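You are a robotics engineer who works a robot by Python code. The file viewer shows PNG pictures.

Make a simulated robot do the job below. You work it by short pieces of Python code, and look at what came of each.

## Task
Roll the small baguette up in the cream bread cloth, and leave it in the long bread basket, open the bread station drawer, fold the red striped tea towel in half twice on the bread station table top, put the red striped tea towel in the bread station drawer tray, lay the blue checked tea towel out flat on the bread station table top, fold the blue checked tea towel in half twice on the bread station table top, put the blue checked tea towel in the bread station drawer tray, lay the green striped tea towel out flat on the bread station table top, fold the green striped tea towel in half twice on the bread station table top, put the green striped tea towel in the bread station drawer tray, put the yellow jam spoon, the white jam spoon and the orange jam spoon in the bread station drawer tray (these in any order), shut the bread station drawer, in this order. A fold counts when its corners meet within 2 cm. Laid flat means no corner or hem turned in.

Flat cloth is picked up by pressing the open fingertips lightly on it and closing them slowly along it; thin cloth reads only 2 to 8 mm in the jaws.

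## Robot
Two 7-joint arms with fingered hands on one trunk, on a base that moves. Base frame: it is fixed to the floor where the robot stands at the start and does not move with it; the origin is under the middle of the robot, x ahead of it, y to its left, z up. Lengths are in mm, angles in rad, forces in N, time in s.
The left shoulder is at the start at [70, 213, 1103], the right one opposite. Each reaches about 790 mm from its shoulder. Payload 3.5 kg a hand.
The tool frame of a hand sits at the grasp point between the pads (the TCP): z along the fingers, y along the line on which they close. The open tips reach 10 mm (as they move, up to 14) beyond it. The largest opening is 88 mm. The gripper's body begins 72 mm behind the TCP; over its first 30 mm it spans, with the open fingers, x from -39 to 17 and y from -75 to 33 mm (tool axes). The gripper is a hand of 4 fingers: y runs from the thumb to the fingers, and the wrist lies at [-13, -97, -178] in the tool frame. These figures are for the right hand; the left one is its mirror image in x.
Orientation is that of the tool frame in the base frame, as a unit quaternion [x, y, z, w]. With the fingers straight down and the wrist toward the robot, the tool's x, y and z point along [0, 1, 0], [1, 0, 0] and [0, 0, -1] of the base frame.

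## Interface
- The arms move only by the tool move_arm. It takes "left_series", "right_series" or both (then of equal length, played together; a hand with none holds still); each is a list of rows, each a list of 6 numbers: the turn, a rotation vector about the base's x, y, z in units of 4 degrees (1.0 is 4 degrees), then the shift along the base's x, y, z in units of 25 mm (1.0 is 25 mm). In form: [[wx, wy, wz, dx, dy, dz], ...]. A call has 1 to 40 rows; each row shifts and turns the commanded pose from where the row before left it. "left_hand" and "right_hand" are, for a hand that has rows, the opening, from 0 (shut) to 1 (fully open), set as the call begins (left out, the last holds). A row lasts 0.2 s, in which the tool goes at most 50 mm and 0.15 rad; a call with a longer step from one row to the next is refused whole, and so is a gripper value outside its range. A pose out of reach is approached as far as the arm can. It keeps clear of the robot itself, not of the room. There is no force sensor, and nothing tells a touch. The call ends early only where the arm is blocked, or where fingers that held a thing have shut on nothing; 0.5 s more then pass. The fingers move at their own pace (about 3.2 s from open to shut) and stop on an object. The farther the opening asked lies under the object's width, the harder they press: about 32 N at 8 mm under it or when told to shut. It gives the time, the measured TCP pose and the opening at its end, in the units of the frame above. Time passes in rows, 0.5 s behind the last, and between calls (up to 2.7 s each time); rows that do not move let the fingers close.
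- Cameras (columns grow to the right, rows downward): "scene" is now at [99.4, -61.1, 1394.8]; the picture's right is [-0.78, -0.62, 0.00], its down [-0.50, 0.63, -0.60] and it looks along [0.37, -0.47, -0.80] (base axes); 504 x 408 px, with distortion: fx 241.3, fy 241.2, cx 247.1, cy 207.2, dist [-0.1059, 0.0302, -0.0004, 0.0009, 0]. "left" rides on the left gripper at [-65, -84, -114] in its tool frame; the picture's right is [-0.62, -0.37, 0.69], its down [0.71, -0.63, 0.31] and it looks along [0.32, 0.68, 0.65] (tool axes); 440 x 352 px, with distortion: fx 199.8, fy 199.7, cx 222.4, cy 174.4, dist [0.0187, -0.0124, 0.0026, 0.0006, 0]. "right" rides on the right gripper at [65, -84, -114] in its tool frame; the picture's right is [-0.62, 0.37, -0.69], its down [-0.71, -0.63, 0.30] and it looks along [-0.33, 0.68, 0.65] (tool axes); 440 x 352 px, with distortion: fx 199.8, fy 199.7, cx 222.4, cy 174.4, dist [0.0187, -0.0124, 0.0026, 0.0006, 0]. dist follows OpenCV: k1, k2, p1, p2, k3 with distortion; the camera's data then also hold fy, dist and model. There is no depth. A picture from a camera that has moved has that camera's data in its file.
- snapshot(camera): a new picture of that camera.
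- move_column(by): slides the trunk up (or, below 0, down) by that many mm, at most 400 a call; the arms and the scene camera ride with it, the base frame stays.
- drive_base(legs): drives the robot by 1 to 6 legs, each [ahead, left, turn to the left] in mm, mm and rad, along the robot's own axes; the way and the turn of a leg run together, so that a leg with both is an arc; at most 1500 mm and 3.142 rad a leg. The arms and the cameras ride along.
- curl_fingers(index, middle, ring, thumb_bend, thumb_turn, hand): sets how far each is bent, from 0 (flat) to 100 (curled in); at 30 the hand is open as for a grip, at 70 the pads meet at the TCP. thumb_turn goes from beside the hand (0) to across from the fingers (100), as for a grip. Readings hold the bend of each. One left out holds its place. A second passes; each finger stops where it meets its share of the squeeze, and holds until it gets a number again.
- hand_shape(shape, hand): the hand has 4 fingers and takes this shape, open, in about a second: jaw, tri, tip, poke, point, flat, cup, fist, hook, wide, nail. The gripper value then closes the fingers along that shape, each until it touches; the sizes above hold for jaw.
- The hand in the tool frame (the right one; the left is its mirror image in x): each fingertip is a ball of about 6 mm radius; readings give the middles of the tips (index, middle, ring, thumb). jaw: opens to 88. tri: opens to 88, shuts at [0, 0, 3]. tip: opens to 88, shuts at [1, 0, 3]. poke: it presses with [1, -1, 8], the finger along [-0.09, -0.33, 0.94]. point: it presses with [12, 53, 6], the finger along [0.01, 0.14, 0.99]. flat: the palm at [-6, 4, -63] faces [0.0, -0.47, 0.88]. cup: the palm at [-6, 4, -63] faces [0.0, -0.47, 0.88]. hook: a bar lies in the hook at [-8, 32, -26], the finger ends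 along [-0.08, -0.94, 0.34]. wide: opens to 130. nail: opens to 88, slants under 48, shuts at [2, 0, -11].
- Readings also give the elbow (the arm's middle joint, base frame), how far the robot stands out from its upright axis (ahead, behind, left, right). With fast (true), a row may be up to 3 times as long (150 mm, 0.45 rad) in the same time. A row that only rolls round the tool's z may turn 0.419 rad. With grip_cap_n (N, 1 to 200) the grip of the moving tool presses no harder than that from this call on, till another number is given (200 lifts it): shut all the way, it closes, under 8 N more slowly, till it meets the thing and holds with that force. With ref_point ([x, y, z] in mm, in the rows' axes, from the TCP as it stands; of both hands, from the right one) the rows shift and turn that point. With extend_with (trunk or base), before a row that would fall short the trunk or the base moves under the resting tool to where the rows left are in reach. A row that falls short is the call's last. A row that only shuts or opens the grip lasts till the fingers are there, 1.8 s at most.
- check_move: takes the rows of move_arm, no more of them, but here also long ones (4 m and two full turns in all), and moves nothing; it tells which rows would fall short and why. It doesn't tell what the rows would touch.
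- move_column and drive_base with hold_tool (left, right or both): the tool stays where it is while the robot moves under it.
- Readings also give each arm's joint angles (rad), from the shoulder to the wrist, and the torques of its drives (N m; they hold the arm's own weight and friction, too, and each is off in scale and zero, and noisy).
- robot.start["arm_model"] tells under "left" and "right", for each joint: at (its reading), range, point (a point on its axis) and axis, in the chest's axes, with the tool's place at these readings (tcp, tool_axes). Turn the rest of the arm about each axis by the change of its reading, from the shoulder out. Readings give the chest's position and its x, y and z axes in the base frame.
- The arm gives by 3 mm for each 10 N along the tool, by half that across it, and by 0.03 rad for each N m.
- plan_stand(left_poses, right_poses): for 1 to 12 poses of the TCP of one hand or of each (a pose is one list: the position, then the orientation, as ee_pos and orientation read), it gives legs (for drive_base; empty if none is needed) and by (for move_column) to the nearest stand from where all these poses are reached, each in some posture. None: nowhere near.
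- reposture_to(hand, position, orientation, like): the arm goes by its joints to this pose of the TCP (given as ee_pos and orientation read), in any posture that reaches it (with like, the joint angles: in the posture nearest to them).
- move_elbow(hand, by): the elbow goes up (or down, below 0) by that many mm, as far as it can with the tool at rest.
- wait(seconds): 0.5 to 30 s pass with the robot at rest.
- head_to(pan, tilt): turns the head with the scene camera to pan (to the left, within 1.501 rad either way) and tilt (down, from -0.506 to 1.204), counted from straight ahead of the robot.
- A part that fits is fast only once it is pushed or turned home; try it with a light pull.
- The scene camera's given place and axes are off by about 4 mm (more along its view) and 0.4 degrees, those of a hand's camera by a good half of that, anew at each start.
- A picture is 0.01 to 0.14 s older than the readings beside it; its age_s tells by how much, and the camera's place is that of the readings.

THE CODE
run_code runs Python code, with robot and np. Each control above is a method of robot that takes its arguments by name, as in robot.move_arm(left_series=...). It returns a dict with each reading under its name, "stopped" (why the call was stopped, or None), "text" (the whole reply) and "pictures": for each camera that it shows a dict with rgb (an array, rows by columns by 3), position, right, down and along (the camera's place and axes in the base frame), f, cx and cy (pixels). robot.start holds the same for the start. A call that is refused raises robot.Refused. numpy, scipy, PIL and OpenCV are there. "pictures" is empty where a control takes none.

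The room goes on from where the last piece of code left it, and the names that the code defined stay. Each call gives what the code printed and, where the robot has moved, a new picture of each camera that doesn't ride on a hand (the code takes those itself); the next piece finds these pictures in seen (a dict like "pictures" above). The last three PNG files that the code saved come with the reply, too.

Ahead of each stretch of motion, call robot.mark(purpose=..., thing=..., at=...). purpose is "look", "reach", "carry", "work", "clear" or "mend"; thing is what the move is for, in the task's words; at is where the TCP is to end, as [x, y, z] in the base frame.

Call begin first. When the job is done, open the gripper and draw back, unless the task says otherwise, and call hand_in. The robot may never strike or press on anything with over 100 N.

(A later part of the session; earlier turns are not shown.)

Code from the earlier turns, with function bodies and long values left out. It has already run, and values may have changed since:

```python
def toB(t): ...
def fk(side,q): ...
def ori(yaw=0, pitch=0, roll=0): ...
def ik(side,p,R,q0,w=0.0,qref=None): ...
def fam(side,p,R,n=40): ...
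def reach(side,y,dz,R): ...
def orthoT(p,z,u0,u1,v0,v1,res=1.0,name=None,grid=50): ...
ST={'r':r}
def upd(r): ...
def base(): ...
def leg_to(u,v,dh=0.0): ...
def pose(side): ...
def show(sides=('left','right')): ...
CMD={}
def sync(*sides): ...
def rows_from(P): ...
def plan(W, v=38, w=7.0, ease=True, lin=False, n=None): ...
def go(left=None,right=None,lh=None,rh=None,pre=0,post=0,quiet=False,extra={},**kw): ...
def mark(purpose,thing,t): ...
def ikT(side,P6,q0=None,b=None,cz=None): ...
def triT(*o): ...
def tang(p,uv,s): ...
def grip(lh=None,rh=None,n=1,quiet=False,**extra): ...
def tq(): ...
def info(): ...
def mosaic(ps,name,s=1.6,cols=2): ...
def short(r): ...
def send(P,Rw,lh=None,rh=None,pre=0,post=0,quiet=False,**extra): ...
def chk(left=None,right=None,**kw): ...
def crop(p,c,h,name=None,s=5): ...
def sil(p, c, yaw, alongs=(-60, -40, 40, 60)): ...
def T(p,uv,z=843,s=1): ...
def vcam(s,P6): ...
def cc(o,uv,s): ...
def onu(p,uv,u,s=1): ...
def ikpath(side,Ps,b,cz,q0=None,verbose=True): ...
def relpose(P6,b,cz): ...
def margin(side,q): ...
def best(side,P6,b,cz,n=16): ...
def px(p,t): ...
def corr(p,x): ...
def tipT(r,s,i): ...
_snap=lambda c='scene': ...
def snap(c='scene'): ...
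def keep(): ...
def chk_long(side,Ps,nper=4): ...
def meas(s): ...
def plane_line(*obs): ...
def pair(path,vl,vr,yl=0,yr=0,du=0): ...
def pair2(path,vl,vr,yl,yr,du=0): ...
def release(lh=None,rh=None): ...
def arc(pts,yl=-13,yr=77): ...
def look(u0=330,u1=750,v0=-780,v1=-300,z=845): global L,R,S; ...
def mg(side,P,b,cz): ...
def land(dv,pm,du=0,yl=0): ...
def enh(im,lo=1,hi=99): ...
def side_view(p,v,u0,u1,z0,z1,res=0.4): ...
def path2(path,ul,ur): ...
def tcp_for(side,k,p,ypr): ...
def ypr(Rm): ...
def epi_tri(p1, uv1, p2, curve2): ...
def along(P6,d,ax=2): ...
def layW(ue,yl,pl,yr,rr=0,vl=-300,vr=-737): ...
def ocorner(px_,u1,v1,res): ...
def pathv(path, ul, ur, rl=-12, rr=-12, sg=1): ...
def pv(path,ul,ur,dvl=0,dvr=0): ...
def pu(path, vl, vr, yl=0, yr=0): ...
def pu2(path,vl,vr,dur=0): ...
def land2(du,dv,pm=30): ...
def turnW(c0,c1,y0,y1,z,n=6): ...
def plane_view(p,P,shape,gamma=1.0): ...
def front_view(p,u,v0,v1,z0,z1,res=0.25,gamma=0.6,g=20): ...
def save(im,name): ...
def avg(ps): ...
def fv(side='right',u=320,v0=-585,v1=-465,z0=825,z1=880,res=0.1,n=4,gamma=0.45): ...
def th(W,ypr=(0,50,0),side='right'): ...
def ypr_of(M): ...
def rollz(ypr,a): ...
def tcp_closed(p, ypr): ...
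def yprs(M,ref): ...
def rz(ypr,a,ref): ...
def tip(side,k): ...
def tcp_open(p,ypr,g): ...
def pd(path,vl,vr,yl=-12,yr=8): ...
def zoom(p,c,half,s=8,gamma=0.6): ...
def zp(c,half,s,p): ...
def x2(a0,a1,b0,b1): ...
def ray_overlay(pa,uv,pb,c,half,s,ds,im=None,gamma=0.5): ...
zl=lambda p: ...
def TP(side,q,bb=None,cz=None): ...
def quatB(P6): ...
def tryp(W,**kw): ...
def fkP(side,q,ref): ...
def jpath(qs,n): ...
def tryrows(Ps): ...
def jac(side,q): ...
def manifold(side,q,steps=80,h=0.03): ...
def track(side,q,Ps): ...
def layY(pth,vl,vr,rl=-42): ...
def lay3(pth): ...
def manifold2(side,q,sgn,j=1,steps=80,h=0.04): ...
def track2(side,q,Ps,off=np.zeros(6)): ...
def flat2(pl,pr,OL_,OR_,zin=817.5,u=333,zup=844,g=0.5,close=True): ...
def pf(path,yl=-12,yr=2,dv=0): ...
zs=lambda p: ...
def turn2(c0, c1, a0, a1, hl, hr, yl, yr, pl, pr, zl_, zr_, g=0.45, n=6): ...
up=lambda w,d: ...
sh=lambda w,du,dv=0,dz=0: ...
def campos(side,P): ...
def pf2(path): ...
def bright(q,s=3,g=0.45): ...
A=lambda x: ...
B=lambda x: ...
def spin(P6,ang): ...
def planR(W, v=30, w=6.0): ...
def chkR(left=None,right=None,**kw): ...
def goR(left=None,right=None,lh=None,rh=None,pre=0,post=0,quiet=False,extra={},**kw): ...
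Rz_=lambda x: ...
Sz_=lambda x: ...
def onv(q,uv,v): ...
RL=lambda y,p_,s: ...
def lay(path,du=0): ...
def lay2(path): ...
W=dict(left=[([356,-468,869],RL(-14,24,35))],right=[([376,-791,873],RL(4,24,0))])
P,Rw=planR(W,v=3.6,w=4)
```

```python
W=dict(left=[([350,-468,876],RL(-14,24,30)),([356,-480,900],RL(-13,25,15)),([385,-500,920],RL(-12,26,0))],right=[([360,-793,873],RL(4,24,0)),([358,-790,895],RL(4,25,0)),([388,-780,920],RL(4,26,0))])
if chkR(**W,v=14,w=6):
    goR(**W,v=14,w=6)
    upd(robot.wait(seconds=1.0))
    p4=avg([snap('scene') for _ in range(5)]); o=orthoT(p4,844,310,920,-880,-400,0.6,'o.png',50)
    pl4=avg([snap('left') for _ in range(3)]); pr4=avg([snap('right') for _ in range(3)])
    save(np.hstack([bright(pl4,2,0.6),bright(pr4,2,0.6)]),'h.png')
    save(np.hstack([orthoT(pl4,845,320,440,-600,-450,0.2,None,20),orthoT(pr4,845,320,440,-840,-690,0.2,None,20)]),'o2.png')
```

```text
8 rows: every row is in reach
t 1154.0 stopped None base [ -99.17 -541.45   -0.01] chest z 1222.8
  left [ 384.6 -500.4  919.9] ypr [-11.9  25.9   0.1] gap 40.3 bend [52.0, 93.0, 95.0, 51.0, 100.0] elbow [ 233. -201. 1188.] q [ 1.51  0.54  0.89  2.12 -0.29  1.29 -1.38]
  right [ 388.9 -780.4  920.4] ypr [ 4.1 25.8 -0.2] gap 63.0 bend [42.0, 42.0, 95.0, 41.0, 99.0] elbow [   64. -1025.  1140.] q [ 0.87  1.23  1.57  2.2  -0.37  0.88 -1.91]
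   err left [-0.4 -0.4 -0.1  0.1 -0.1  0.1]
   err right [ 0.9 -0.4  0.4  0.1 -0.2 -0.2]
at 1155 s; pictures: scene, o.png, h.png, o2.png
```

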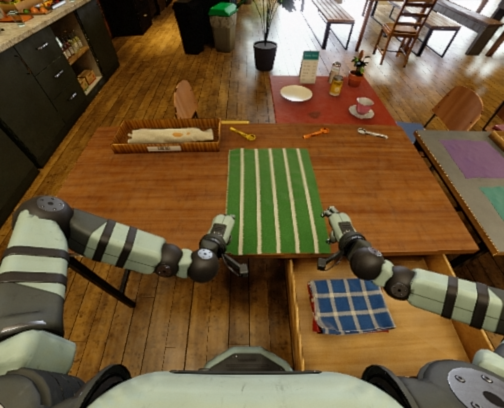

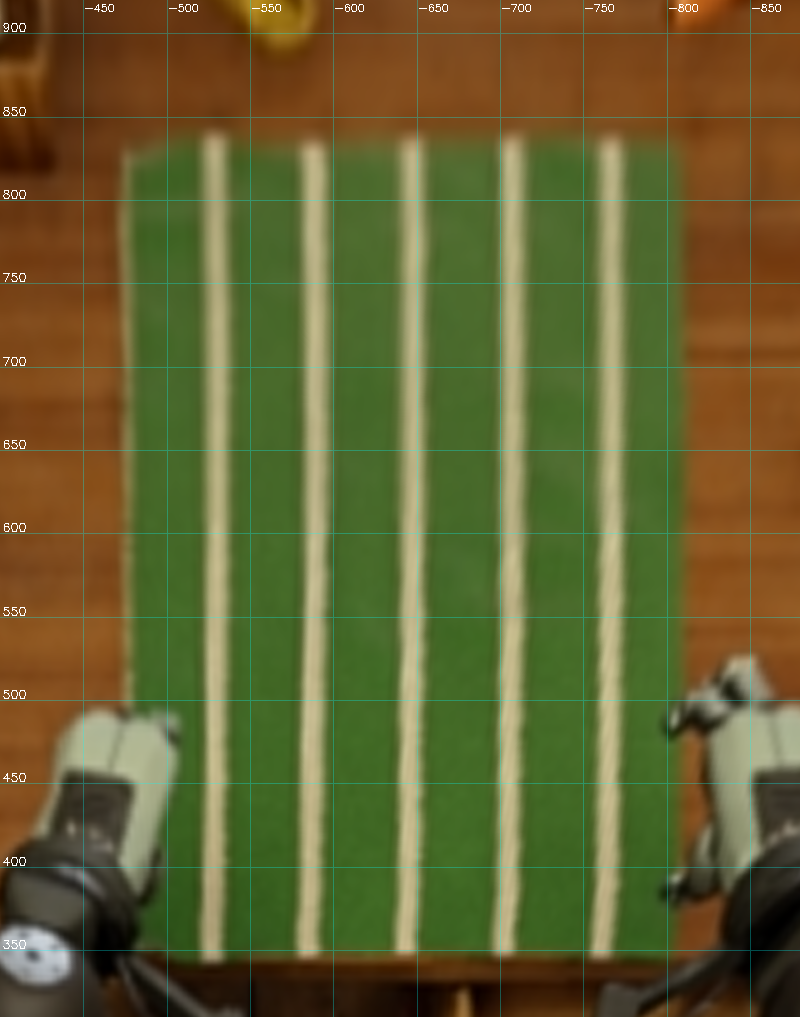

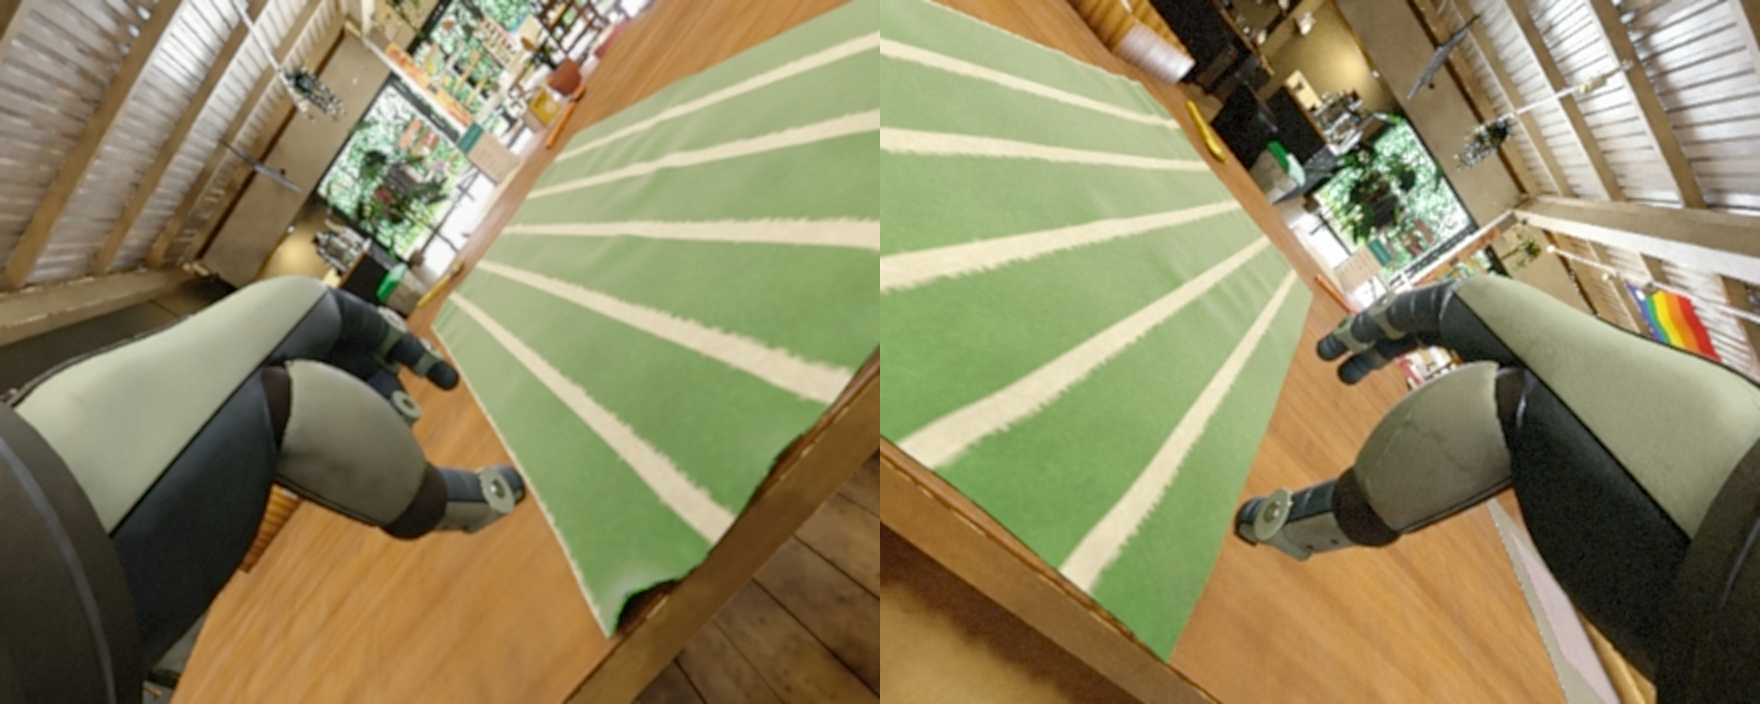

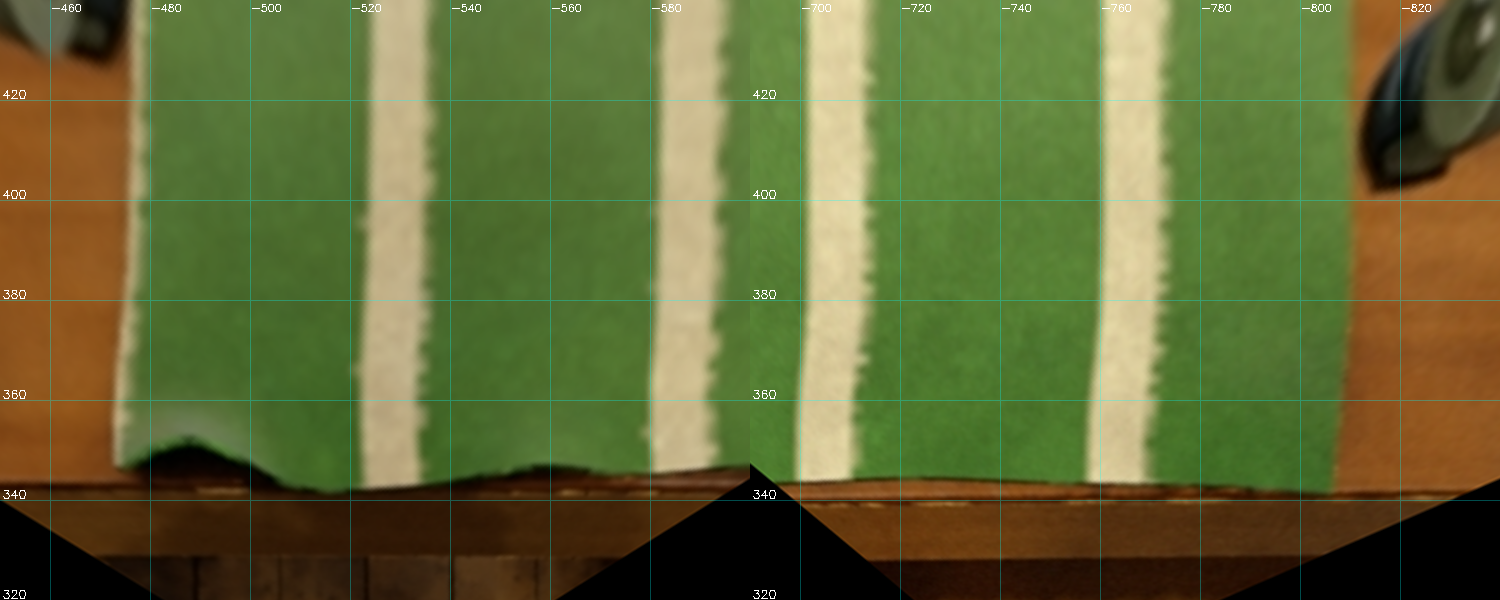

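```python
mark('reach','green striped tea towel',[400,-497,865])
upd(robot.hand_shape(shape='tri',hand='left'))
print(ST['r']['left_fingertips'])
g=0.6; OL_,OR_=(-12,28,0),(4,28,0)
Wl=[tcp_open([378,-497,865],OL_,g),tcp_open([377,-497,848.5],OL_,g),tcp_open([354,-496,848.5],OL_,g)]
Wr=[tcp_open([376,-785,863],OR_,g),tcp_open([375,-785,846],OR_,g),tcp_open([354,-786,846],OR_,g)]
if chk(left=Wl,right=Wr,v=10):
    go(left=Wl[:2],right=Wr[:2],v=11,lh=g,rh=g,quiet=True)
    print(tip('left',3),tip('right',3),ST['r']['left_fingertips'][3])
    mark('work','green striped tea towel',Wl[-1])
    go(left=Wl[2:],right=Wr[2:],v=8)
    print(tip('left',3),tip('right',3))
    p4=avg([snap('scene') for _ in range(4)]); o=orthoT(p4,844,290,900,-880,-400,0.7,'o.png',50)
    pl4=avg([snap('left') for _ in range(3)]); pr4=avg([snap('right') for _ in range(3)])
    save(np.hstack([orthoT(pl4,843,300,400,-600,-450,0.2,None,20),orthoT(pr4,843,300,400,-840,-690,0.2,None,20)]),'o2.png')
```

```text
[[-6.9, 48.9, 2.1], [8.3, 45.1, 3.5], [20.8, -5.2, -46.0], [-0.3, -50.6, 0.6]]
10 rows: every row is in reach
[ 376.75 -497.52  850.23] [ 376.32 -785.95  848.55] [-0.2, -32.0, 2.4]
t 1159.1 stopped None base [ -99.08 -541.44   -0.01] chest z 1222.6
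  left [ 380.8 -502.1  867.1] ypr [-12.   27.6   0.1] gap 51.9 bend [46.0, 46.0, 95.0, 47.0, 100.0] elbow [ 259. -276. 1197.] q [ 1.57  0.24  0.49  1.98 -0.65  1.33 -1.28]
  right [ 382.6 -783.9  865.3] ypr [ 3.9 28.   0.2] gap 53.1 bend [46.0, 46.0, 95.0, 45.0, 99.0] elbow [   65. -1012.  1107.] q [ 0.72  1.13  1.49  2.05 -0.69  0.74 -2.1 ]
   err left [-0.  -0.4  1.2 -0.  -0.4  0.1]
   err right [ 1.2  0.1  1.9 -0.1  0.   0.2]
[ 354.06 -496.95  850.17] [ 354.25 -783.79  847.68]
at 1159 s; pictures: scene, o.png, o2.png
```

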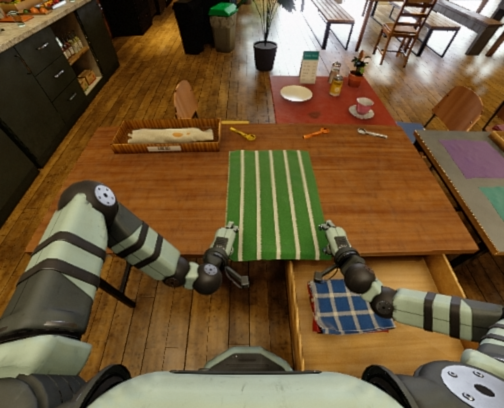

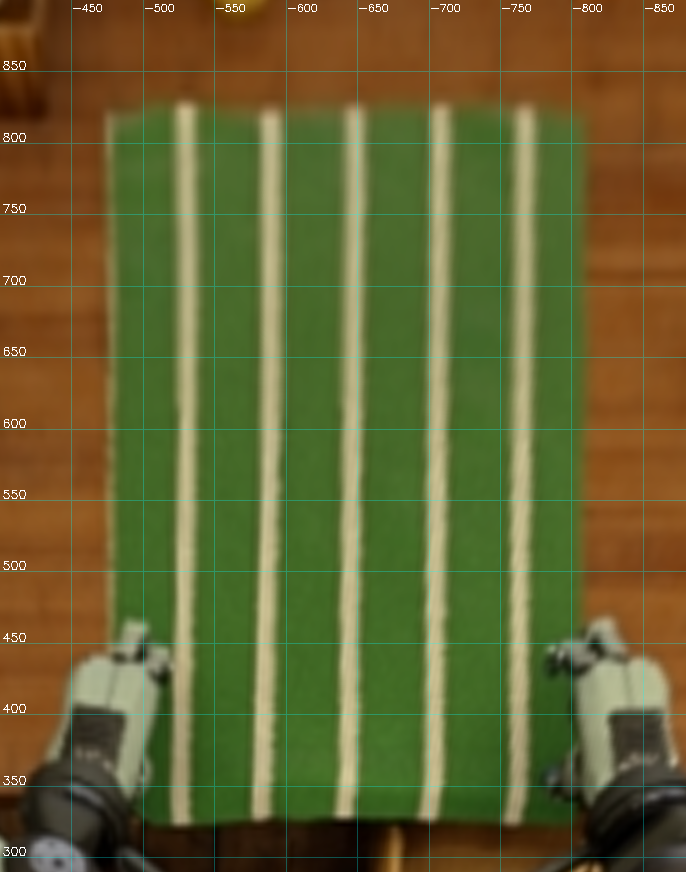

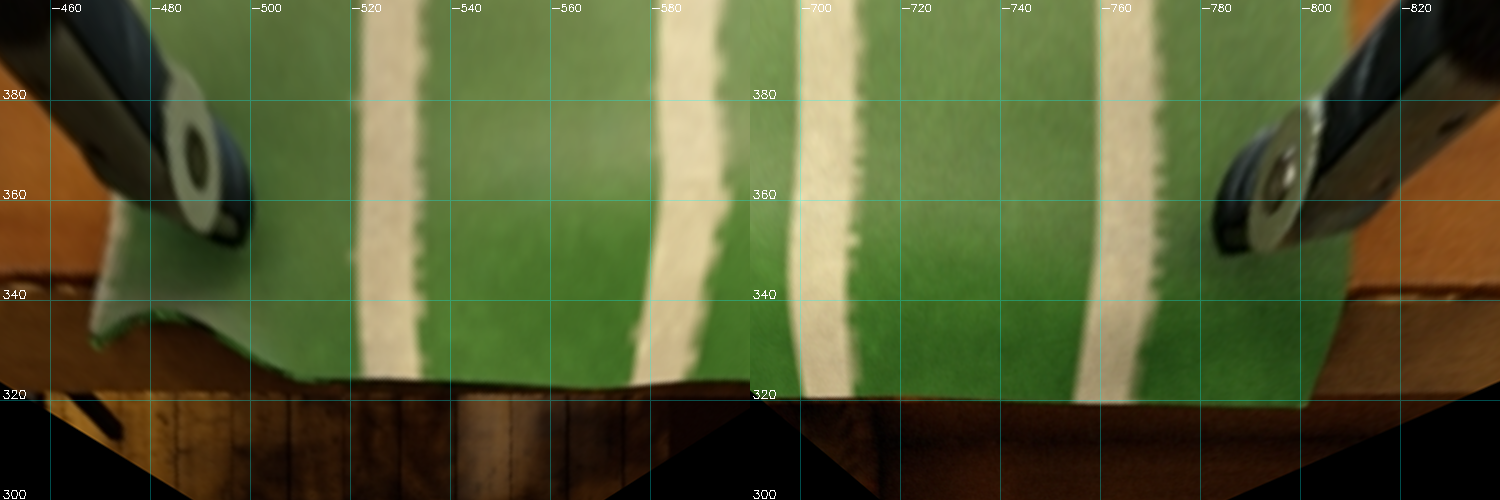

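```python
go(left=[tcp_open([350,-496,848.5],OL_,g),tcp_open([350,-496,860],OL_,g),tcp_open([350,-494,880],(-12,34,0),g)],right=[tcp_open([352,-786,846],OR_,g),tcp_open([352,-786,858],OR_,g),tcp_open([350,-788,880],(4,34,0),g)],v=12,quiet=True)
mark('reach','green striped tea towel',[335,-492,850])
upd(robot.drive_base(legs=[leg_to(-160,-545)])); sync(); show()
vl,vr=-492,-788
OLg,ORg=(-12,48,0),(4,48,0); g=0.6
pre=dict(left=[tcp_open([290,vl,850],(-12,42,0),g),tcp_open([300,vl,816],OLg,g)],right=[tcp_open([290,vr,850],(4,42,0),g),tcp_open([300,vr,816],ORg,g)])
pth=[(320,815),(334,817),(333,830),(333,843)]
Wl=[tcp_open([u,vl,z],OLg,g) for u,z in pth]; Wr=[tcp_open([u,vr,z],ORg,g) for u,z in pth]
if chk(left=pre['left']+Wl,right=pre['right']+Wr,v=14,w=5):
    go(**pre,v=14,w=5)
    pl2=avg([snap('left') for _ in range(4)]); pr2=avg([snap('right') for _ in range(4)])
    save(np.vstack([front_view(pl2,322,-600,-450,800,870,res=0.15,gamma=0.5),front_view(pr2,322,-830,-680,800,870,res=0.15,gamma=0.5)]),'f.png')
```

```text
t 1162.4 stopped None base [-158.09 -546.47    0.  ] chest z 1222.5
  left [ 313.7 -500.4  900.4] ypr [-11.6  33.9  -0.2] gap 52.3 bend [46.0, 46.0, 95.0, 47.0, 100.0] elbow [ 201. -363. 1248.] q [ 1.75 -0.08  0.16  2.06 -0.87  1.51 -1.04]
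  right [ 317.4 -786.9  899.6] ypr [ 4.7 33.8 -0. ] gap 52.5 bend [46.0, 46.0, 95.0, 46.0, 99.0] elbow [    1. -1020.  1112.] q [ 0.7   1.16  1.47  2.14 -0.87  0.7  -2.25]
10 rows: every row is in reach
t 1164.1 stopped None base [-157.99 -546.45    0.  ] chest z 1223.3
  left [ 319.2 -495.9  841.3] ypr [-12.2  48.1   0. ] gap 52.3 bend [46.0, 46.0, 95.0, 47.0, 100.0] elbow [ 181. -433. 1167.] q [ 1.47 -0.35 -0.1   1.75 -0.65  1.8  -0.56]
  right [ 319.7 -786.5  842.2] ypr [ 4.  47.9 -0. ] gap 52.5 bend [46.0, 46.0, 95.0, 46.0, 99.0] elbow [   5. -978. 1045.] q [ 0.51  0.92  1.4   1.75 -1.26  0.35 -2.31]
   err left [-0.2  0.3 -0.5 -0.2  0.1  0. ]
   err right [-0.1  0.1  0.4 -0.  -0.1 -0. ]
at 1164 s; pictures: scene, f.png
```

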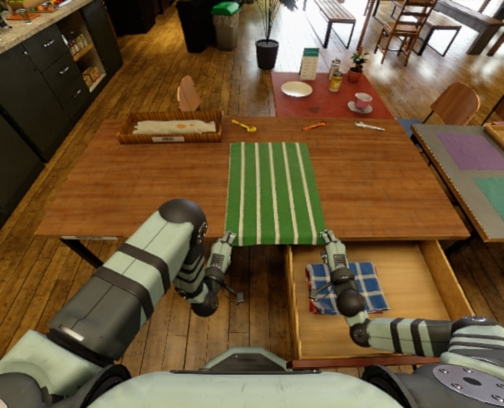

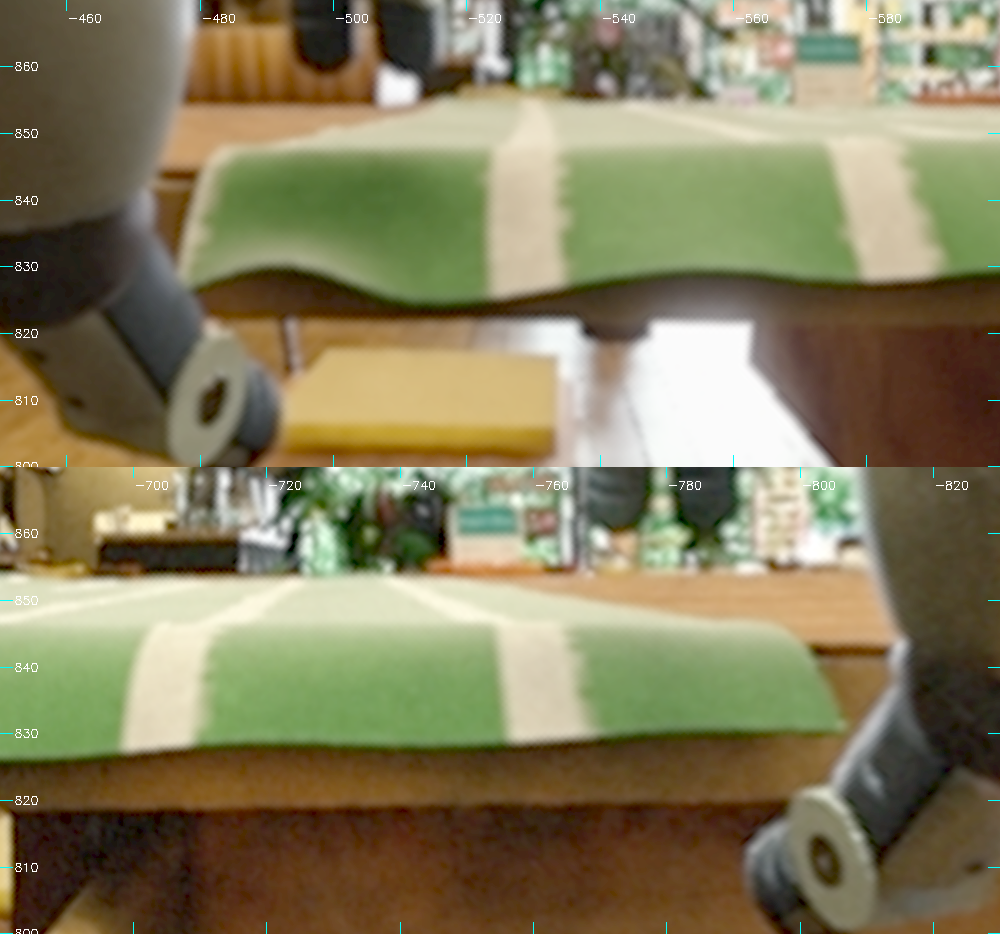

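```python
vl,vr=-494,-788
pth=[(320,814),(335,816),(333,829),(332.5,842)]
Wl=[tcp_open([u,vl,z],OLg,g) for u,z in pth]; Wr=[tcp_open([u,vr,z],ORg,g) for u,z in pth]
go(left=Wl,right=Wr,v=9,quiet=True)
pl2=avg([snap('left') for _ in range(3)]); pr2=avg([snap('right') for _ in range(3)])
save(np.hstack([zoom(pl2,(260,225),60,7,0.55),zoom(pr2,(185,225),60,7,0.55)]),'z.png'); print(tip('left',3),tip('right',3))
```

```text
[ 332.95 -492.63  842.15] [ 331.67 -787.88  841.78]
at 1166 s; pictures: scene, z.png
```

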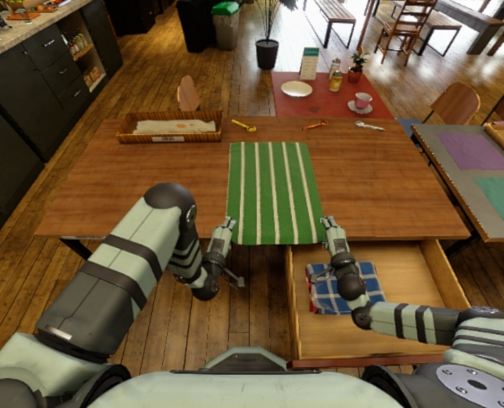

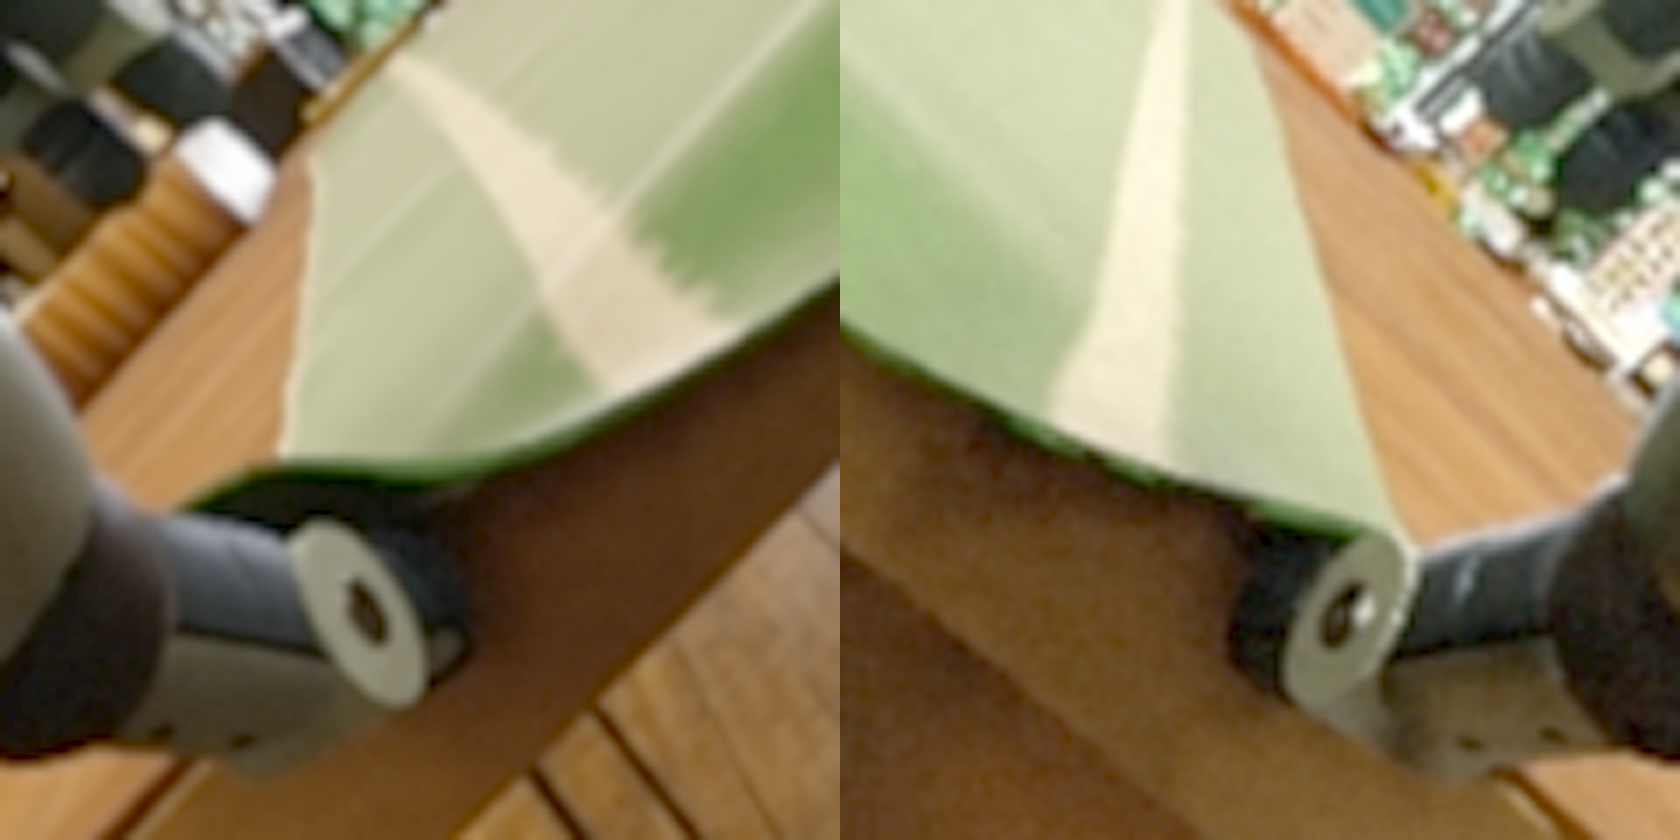

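```python
def tcp_tri(p_,O): return list(np.array(p_,float)-ori(*O)@np.array([0,-8.0,3.6]))+list(O)
vl,vr=-495.5,-786.5
Cl=tcp_tri([332,vl,845.5],OLg); Cr=tcp_tri([332,vr,845.5],ORg)
go(left=[Cl],right=[Cr],lh=0,rh=0,n=9,post=4,extra=dict(grip_cap_n=10),quiet=True)
print(ST['r']['left_fingertips'],ST['r']['right_fingertips'])
pl2=avg([snap('left') for _ in range(2)]); pr2=avg([snap('right') for _ in range(2)])
save(np.hstack([zoom(pl2,(245,210),50,8,0.55),zoom(pr2,(200,210),50,8,0.55)]),'z.png')
vl,vr=CMD['left'][1],CMD['right'][1]; print(vl,vr)
W=pf2([(347,0,878,44,-14,4),(400,0,942,32,-18,6),(472,0,1012,20,-20,8),(555,0,1084,11,-20,8)])
chk(**W,v=22,w=5)
for bu in (65,110):
    print(bu,mg('left',W['left'][-1],[bu,-540,0],1222),mg('right',W['right'][-1],[bu,-540,0],1222),mg('left',[805,vl,858,-20,12,0],[bu,-540,0],1222),mg('right',[805,vr,858,8,12,0],[bu,-540,0],1222))
```

```text
[[-6.8, -0.4, 3.0], [7.1, 1.7, 5.2], [20.9, -5.6, -50.9], [0.4, -10.6, 3.8]] [[8.9, -1.3, 2.0], [-5.1, 1.0, 4.1], [-21.0, -6.5, -49.0], [0.6, -8.8, 4.0]]
-496.05673001609296 -786.3132114524325
16 rows: every row is in reach
65 0.37 0.27 -1 0.51
110 0.16 0.08 0.4 0.97
at 1169 s; pictures: scene, z.png
```

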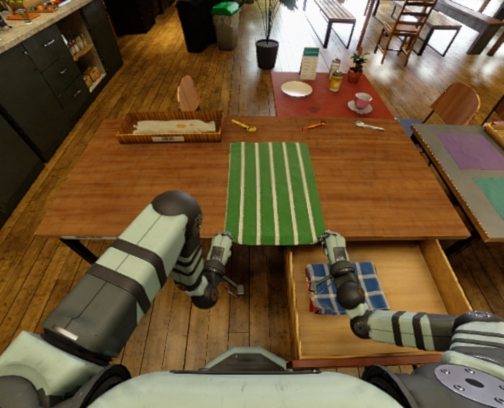

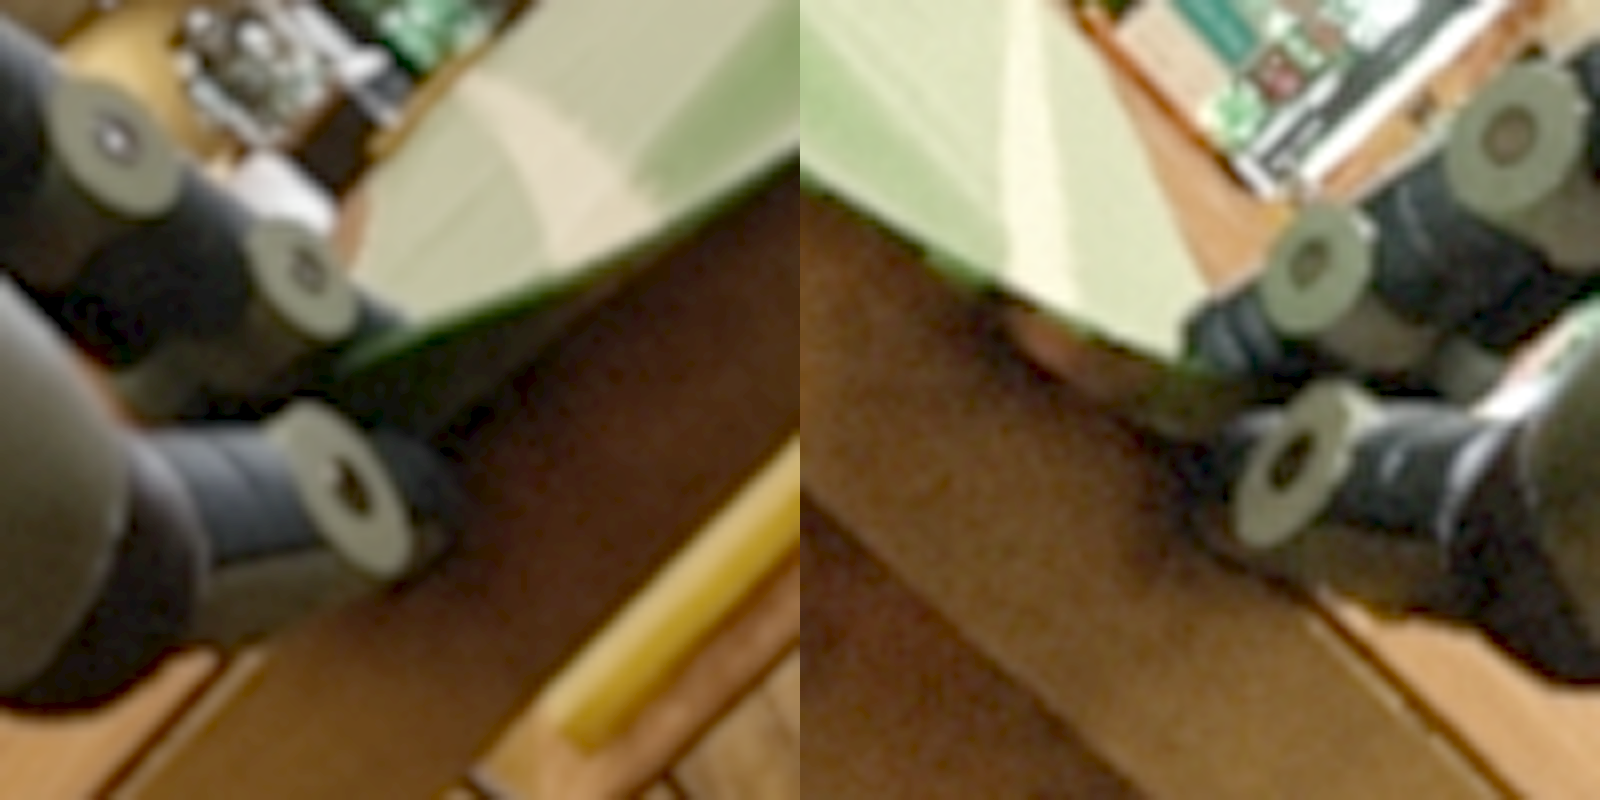

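```python
mark('work','green striped tea towel',[805,vl,858])
go(**W,v=20,w=5)
print(ST['r']['left_fingertips'],ST['r']['right_fingertips'])
pl2=avg([snap('left') for _ in range(2)]); pr2=avg([snap('right') for _ in range(2)])
save(np.hstack([bright(pl2,2,0.6),bright(pr2,2,0.6)]),'h.png')
p4=avg([snap('scene') for _ in range(3)]); save(zoom(p4,(272,150),70,7,0.55),'z.png')
```

```text
t 1173.7 stopped None base [-157.99 -546.45    0.  ] chest z 1222.7
  left [ 556.3 -495.8 1083.7] ypr [-20.2  11.    0. ] gap 0.0 bend [71.0, 71.0, 100.0, 69.0, 100.0] elbow [ 177. -341. 1345.] q [ 2.08  0.03  0.52  1.04  0.24 -0.23 -0.48]
  right [ 555.9 -786.4 1083.7] ypr [ 8.1 11.  -0.1] gap 0.0 bend [71.0, 71.0, 100.0, 70.0, 100.0] elbow [ 169. -903. 1241.] q [ 1.61  0.6   1.81  1.02  0.97  0.29 -1.45]
   err left [ 1.3  0.2 -0.3 -0.2  0.   0. ]
   err right [ 0.9 -0.  -0.3  0.1 -0.  -0.1]
[[-6.9, 0.7, 2.6], [7.1, 1.7, 5.2], [21.0, -4.0, -55.0], [0.4, -10.6, 3.8]] [[8.9, -1.3, 2.0], [-5.6, 1.5, 5.0], [-21.5, -2.6, -54.9], [-0.2, -8.9, 3.1]]
at 1175 s; pictures: scene, h.png, z.png
```

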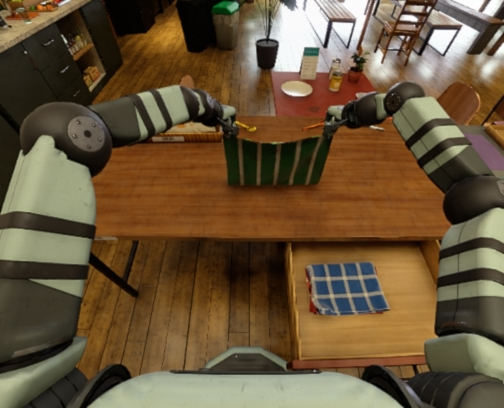

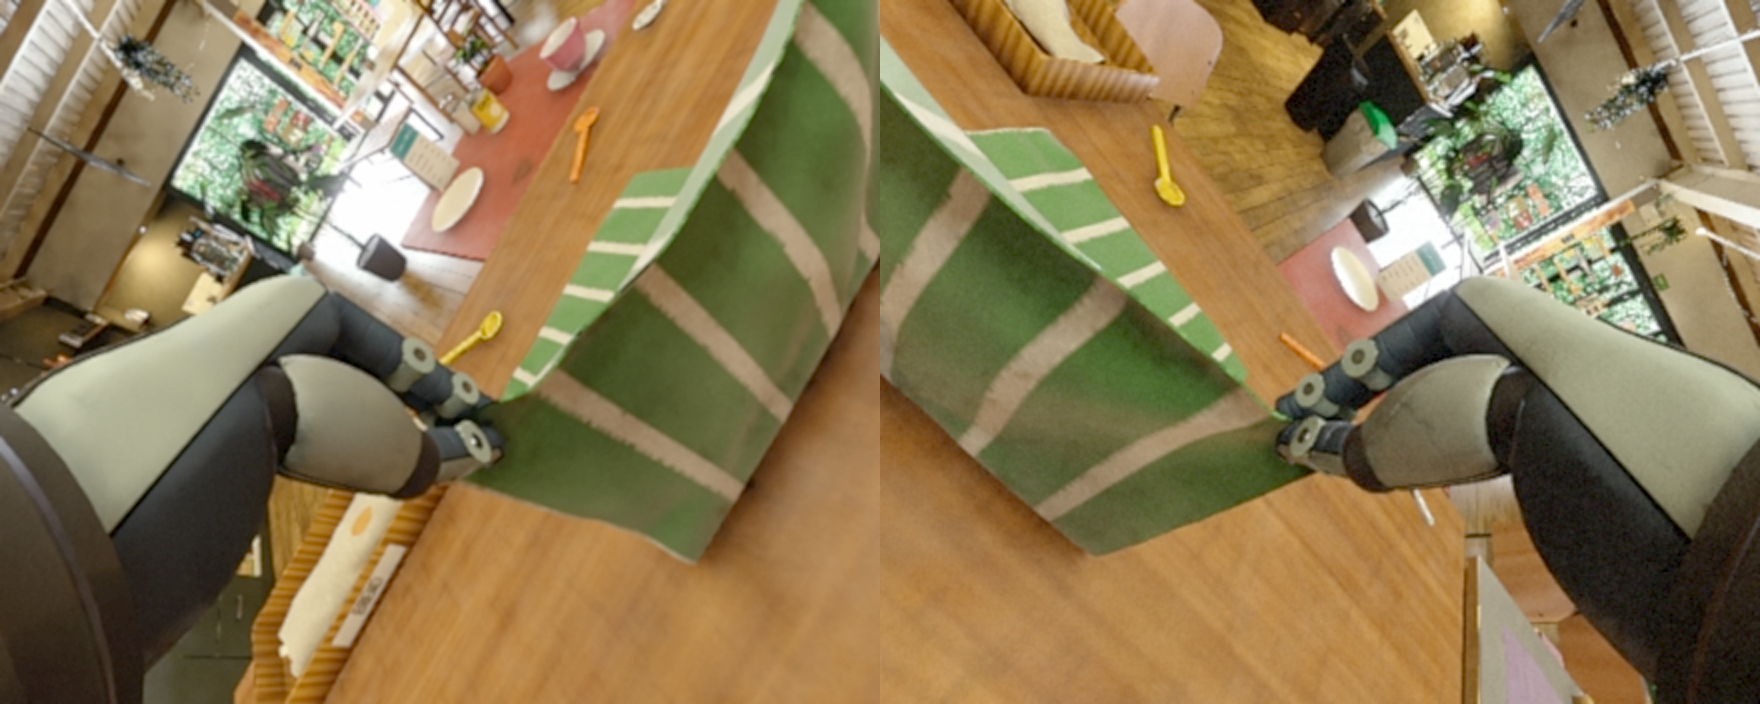

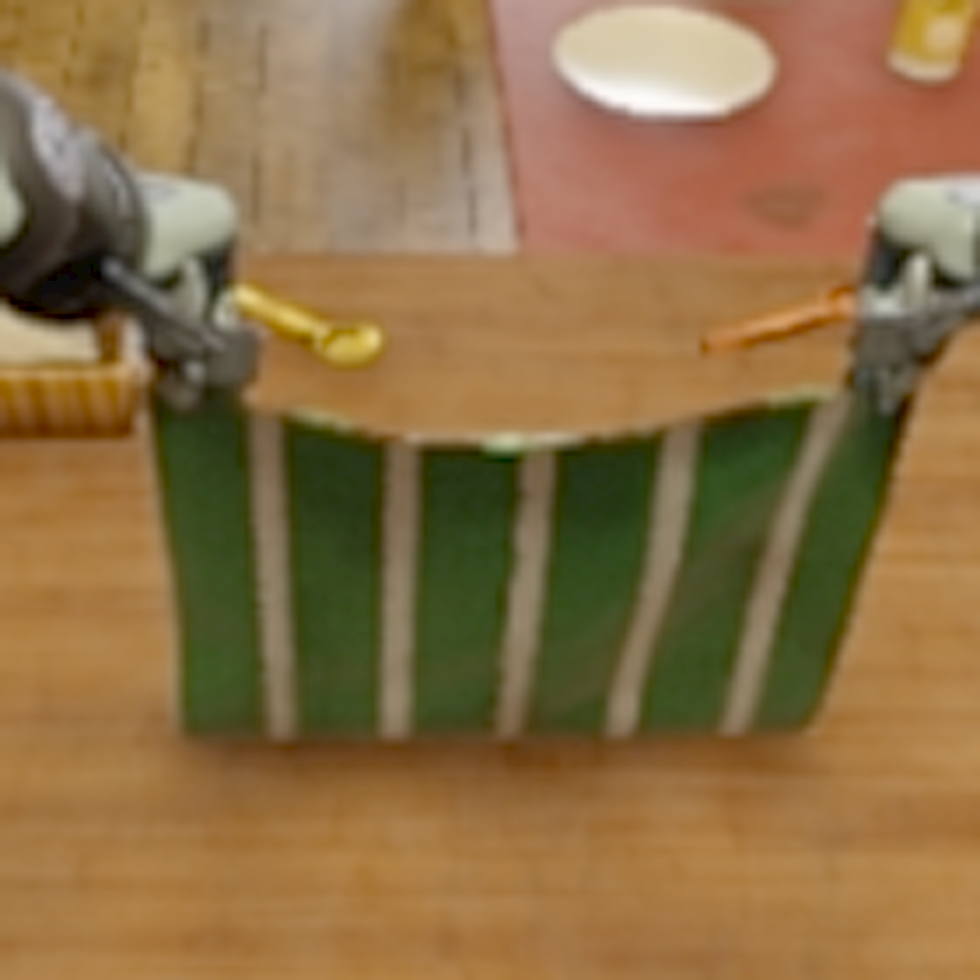

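```python
FR=T(pl2,(317.5,86.5),844); FL=T(pr2,(83,64.5),844); print('far corners',FL,FR)
print('curve',T(pl2,(348,281),852),T(pr2,(107,277),852))
upd(robot.drive_base(legs=[leg_to(62,-540)],hold_tool='both')); sync(); show()
upd(robot.drive_base(legs=[leg_to(base()[0]+50,-540)])); sync(); show()
upd(robot.head_to(pan=-0.05,tilt=1.05))
p4=avg([snap('scene') for _ in range(3)]); o=orthoT(p4,846,520,900,-880,-420,0.6,'o.png',50)
pl2=avg([snap('left') for _ in range(2)]); pr2=avg([snap('right') for _ in range(2)])
save(np.hstack([bright(pl2,2,0.6),bright(pr2,2,0.6)]),'h.png')
```

```text
far corners [ 803.9 -475.6  844. ] [ 816.9 -809.1  844. ]
curve [ 556.6 -473.7  852. ] [ 563.6 -814.9  852. ]
t 1179.7 stopped None base [  56.79 -540.49   -0.01] chest z 1222.0
  left [ 555.4 -500.4 1083.6] ypr [-20.7  11.1   0.3] gap 0.0 bend [71.0, 71.0, 100.0, 69.0, 100.0] elbow [ 309. -289. 1453.] q [ 2.56  0.2   0.64  2.16  0.42  0.32 -0.16]
  right [ 553.3 -791.4 1083.5] ypr [ 7.4 10.7 -0.1] gap 0.0 bend [71.0, 71.0, 100.0, 70.0, 100.0] elbow [  270. -1015.  1229.] q [ 1.54  1.16  1.97  2.21  1.34  0.44 -0.76]
t 1181.5 stopped None base [ 107.06 -542.98    0.  ] chest z 1222.0
  left [ 607.3 -497.  1082.9] ypr [-20.3  11.    0. ] gap 0.0 bend [71.0, 71.0, 100.0, 69.0, 100.0] elbow [ 359. -288. 1453.] q [ 2.56  0.2   0.64  2.16  0.42  0.32 -0.16]
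  right [ 606.7 -787.7 1082.7] ypr [ 7.6 10.6 -0.1] gap 0.0 bend [71.0, 71.0, 100.0, 70.0, 100.0] elbow [  323. -1013.  1229.] q [ 1.54  1.16  1.97  2.21  1.34  0.44 -0.75]
at 1184 s; pictures: scene, o.png, h.png
```

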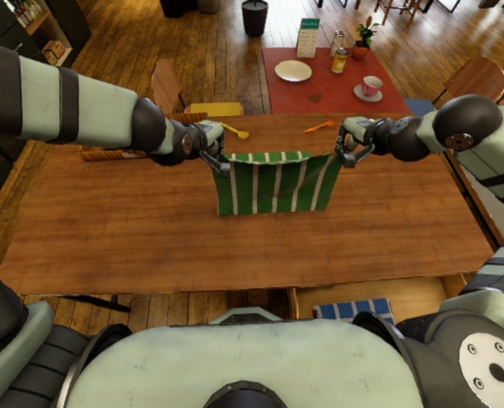

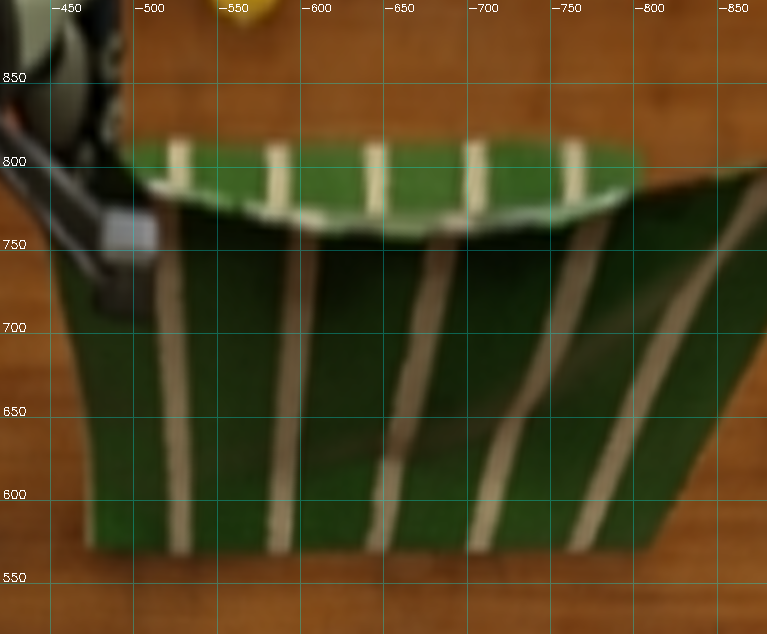

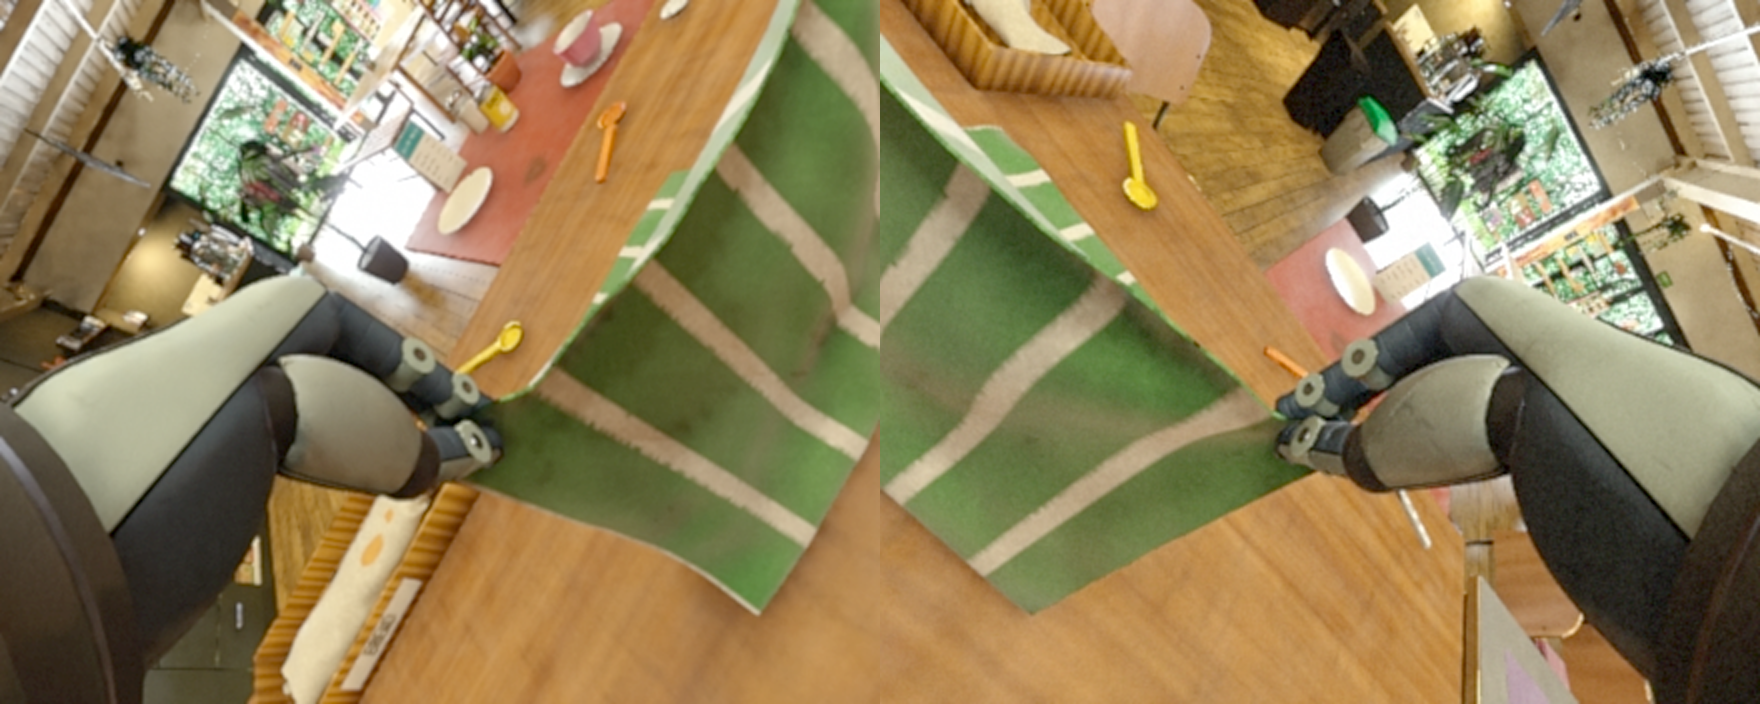

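```python
vl,vr=-494,-786
W=pf2([(628,0,1038,11,-20,8),(690,0,970,11,-20,8),(743,0,914,11,-20,8),(772,0,884,11,-20,8)])
if chk(**W,v=18,w=5):
    go(**W,v=18,w=5)
    p4=avg([snap('scene') for _ in range(3)]); o=orthoT(p4,846,520,900,-880,-420,0.6,'o.png',50)
    pl2=avg([snap('left') for _ in range(3)]); pr2=avg([snap('right') for _ in range(3)])
    save(np.hstack([bright(pl2,2,0.6),bright(pr2,2,0.6)]),'h.png')
```

```text
16 rows: every row is in reach
t 1187.1 stopped None base [ 106.77 -543.03    0.  ] chest z 1221.4
  left [ 770.7 -494.6  883.9] ypr [-20.   10.9   0.1] gap 0.0 bend [71.0, 71.0, 100.0, 69.0, 100.0] elbow [ 472. -336. 1255.] q [ 1.77  0.02  0.44  1.21  0.1   0.22 -0.48]
  right [ 770.1 -785.8  884.3] ypr [ 8.1 11.  -0.1] gap 0.0 bend [71.0, 71.0, 100.0, 70.0, 100.0] elbow [ 397. -938. 1143.] q [ 1.21  0.77  1.67  1.3   0.49  0.41 -1.49]
   err left [-1.3 -0.6 -0.1  0.  -0.1  0.1]
   err right [-1.9  0.2  0.3  0.1 -0.  -0.1]
at 1187 s; pictures: scene, o.png, h.png
```

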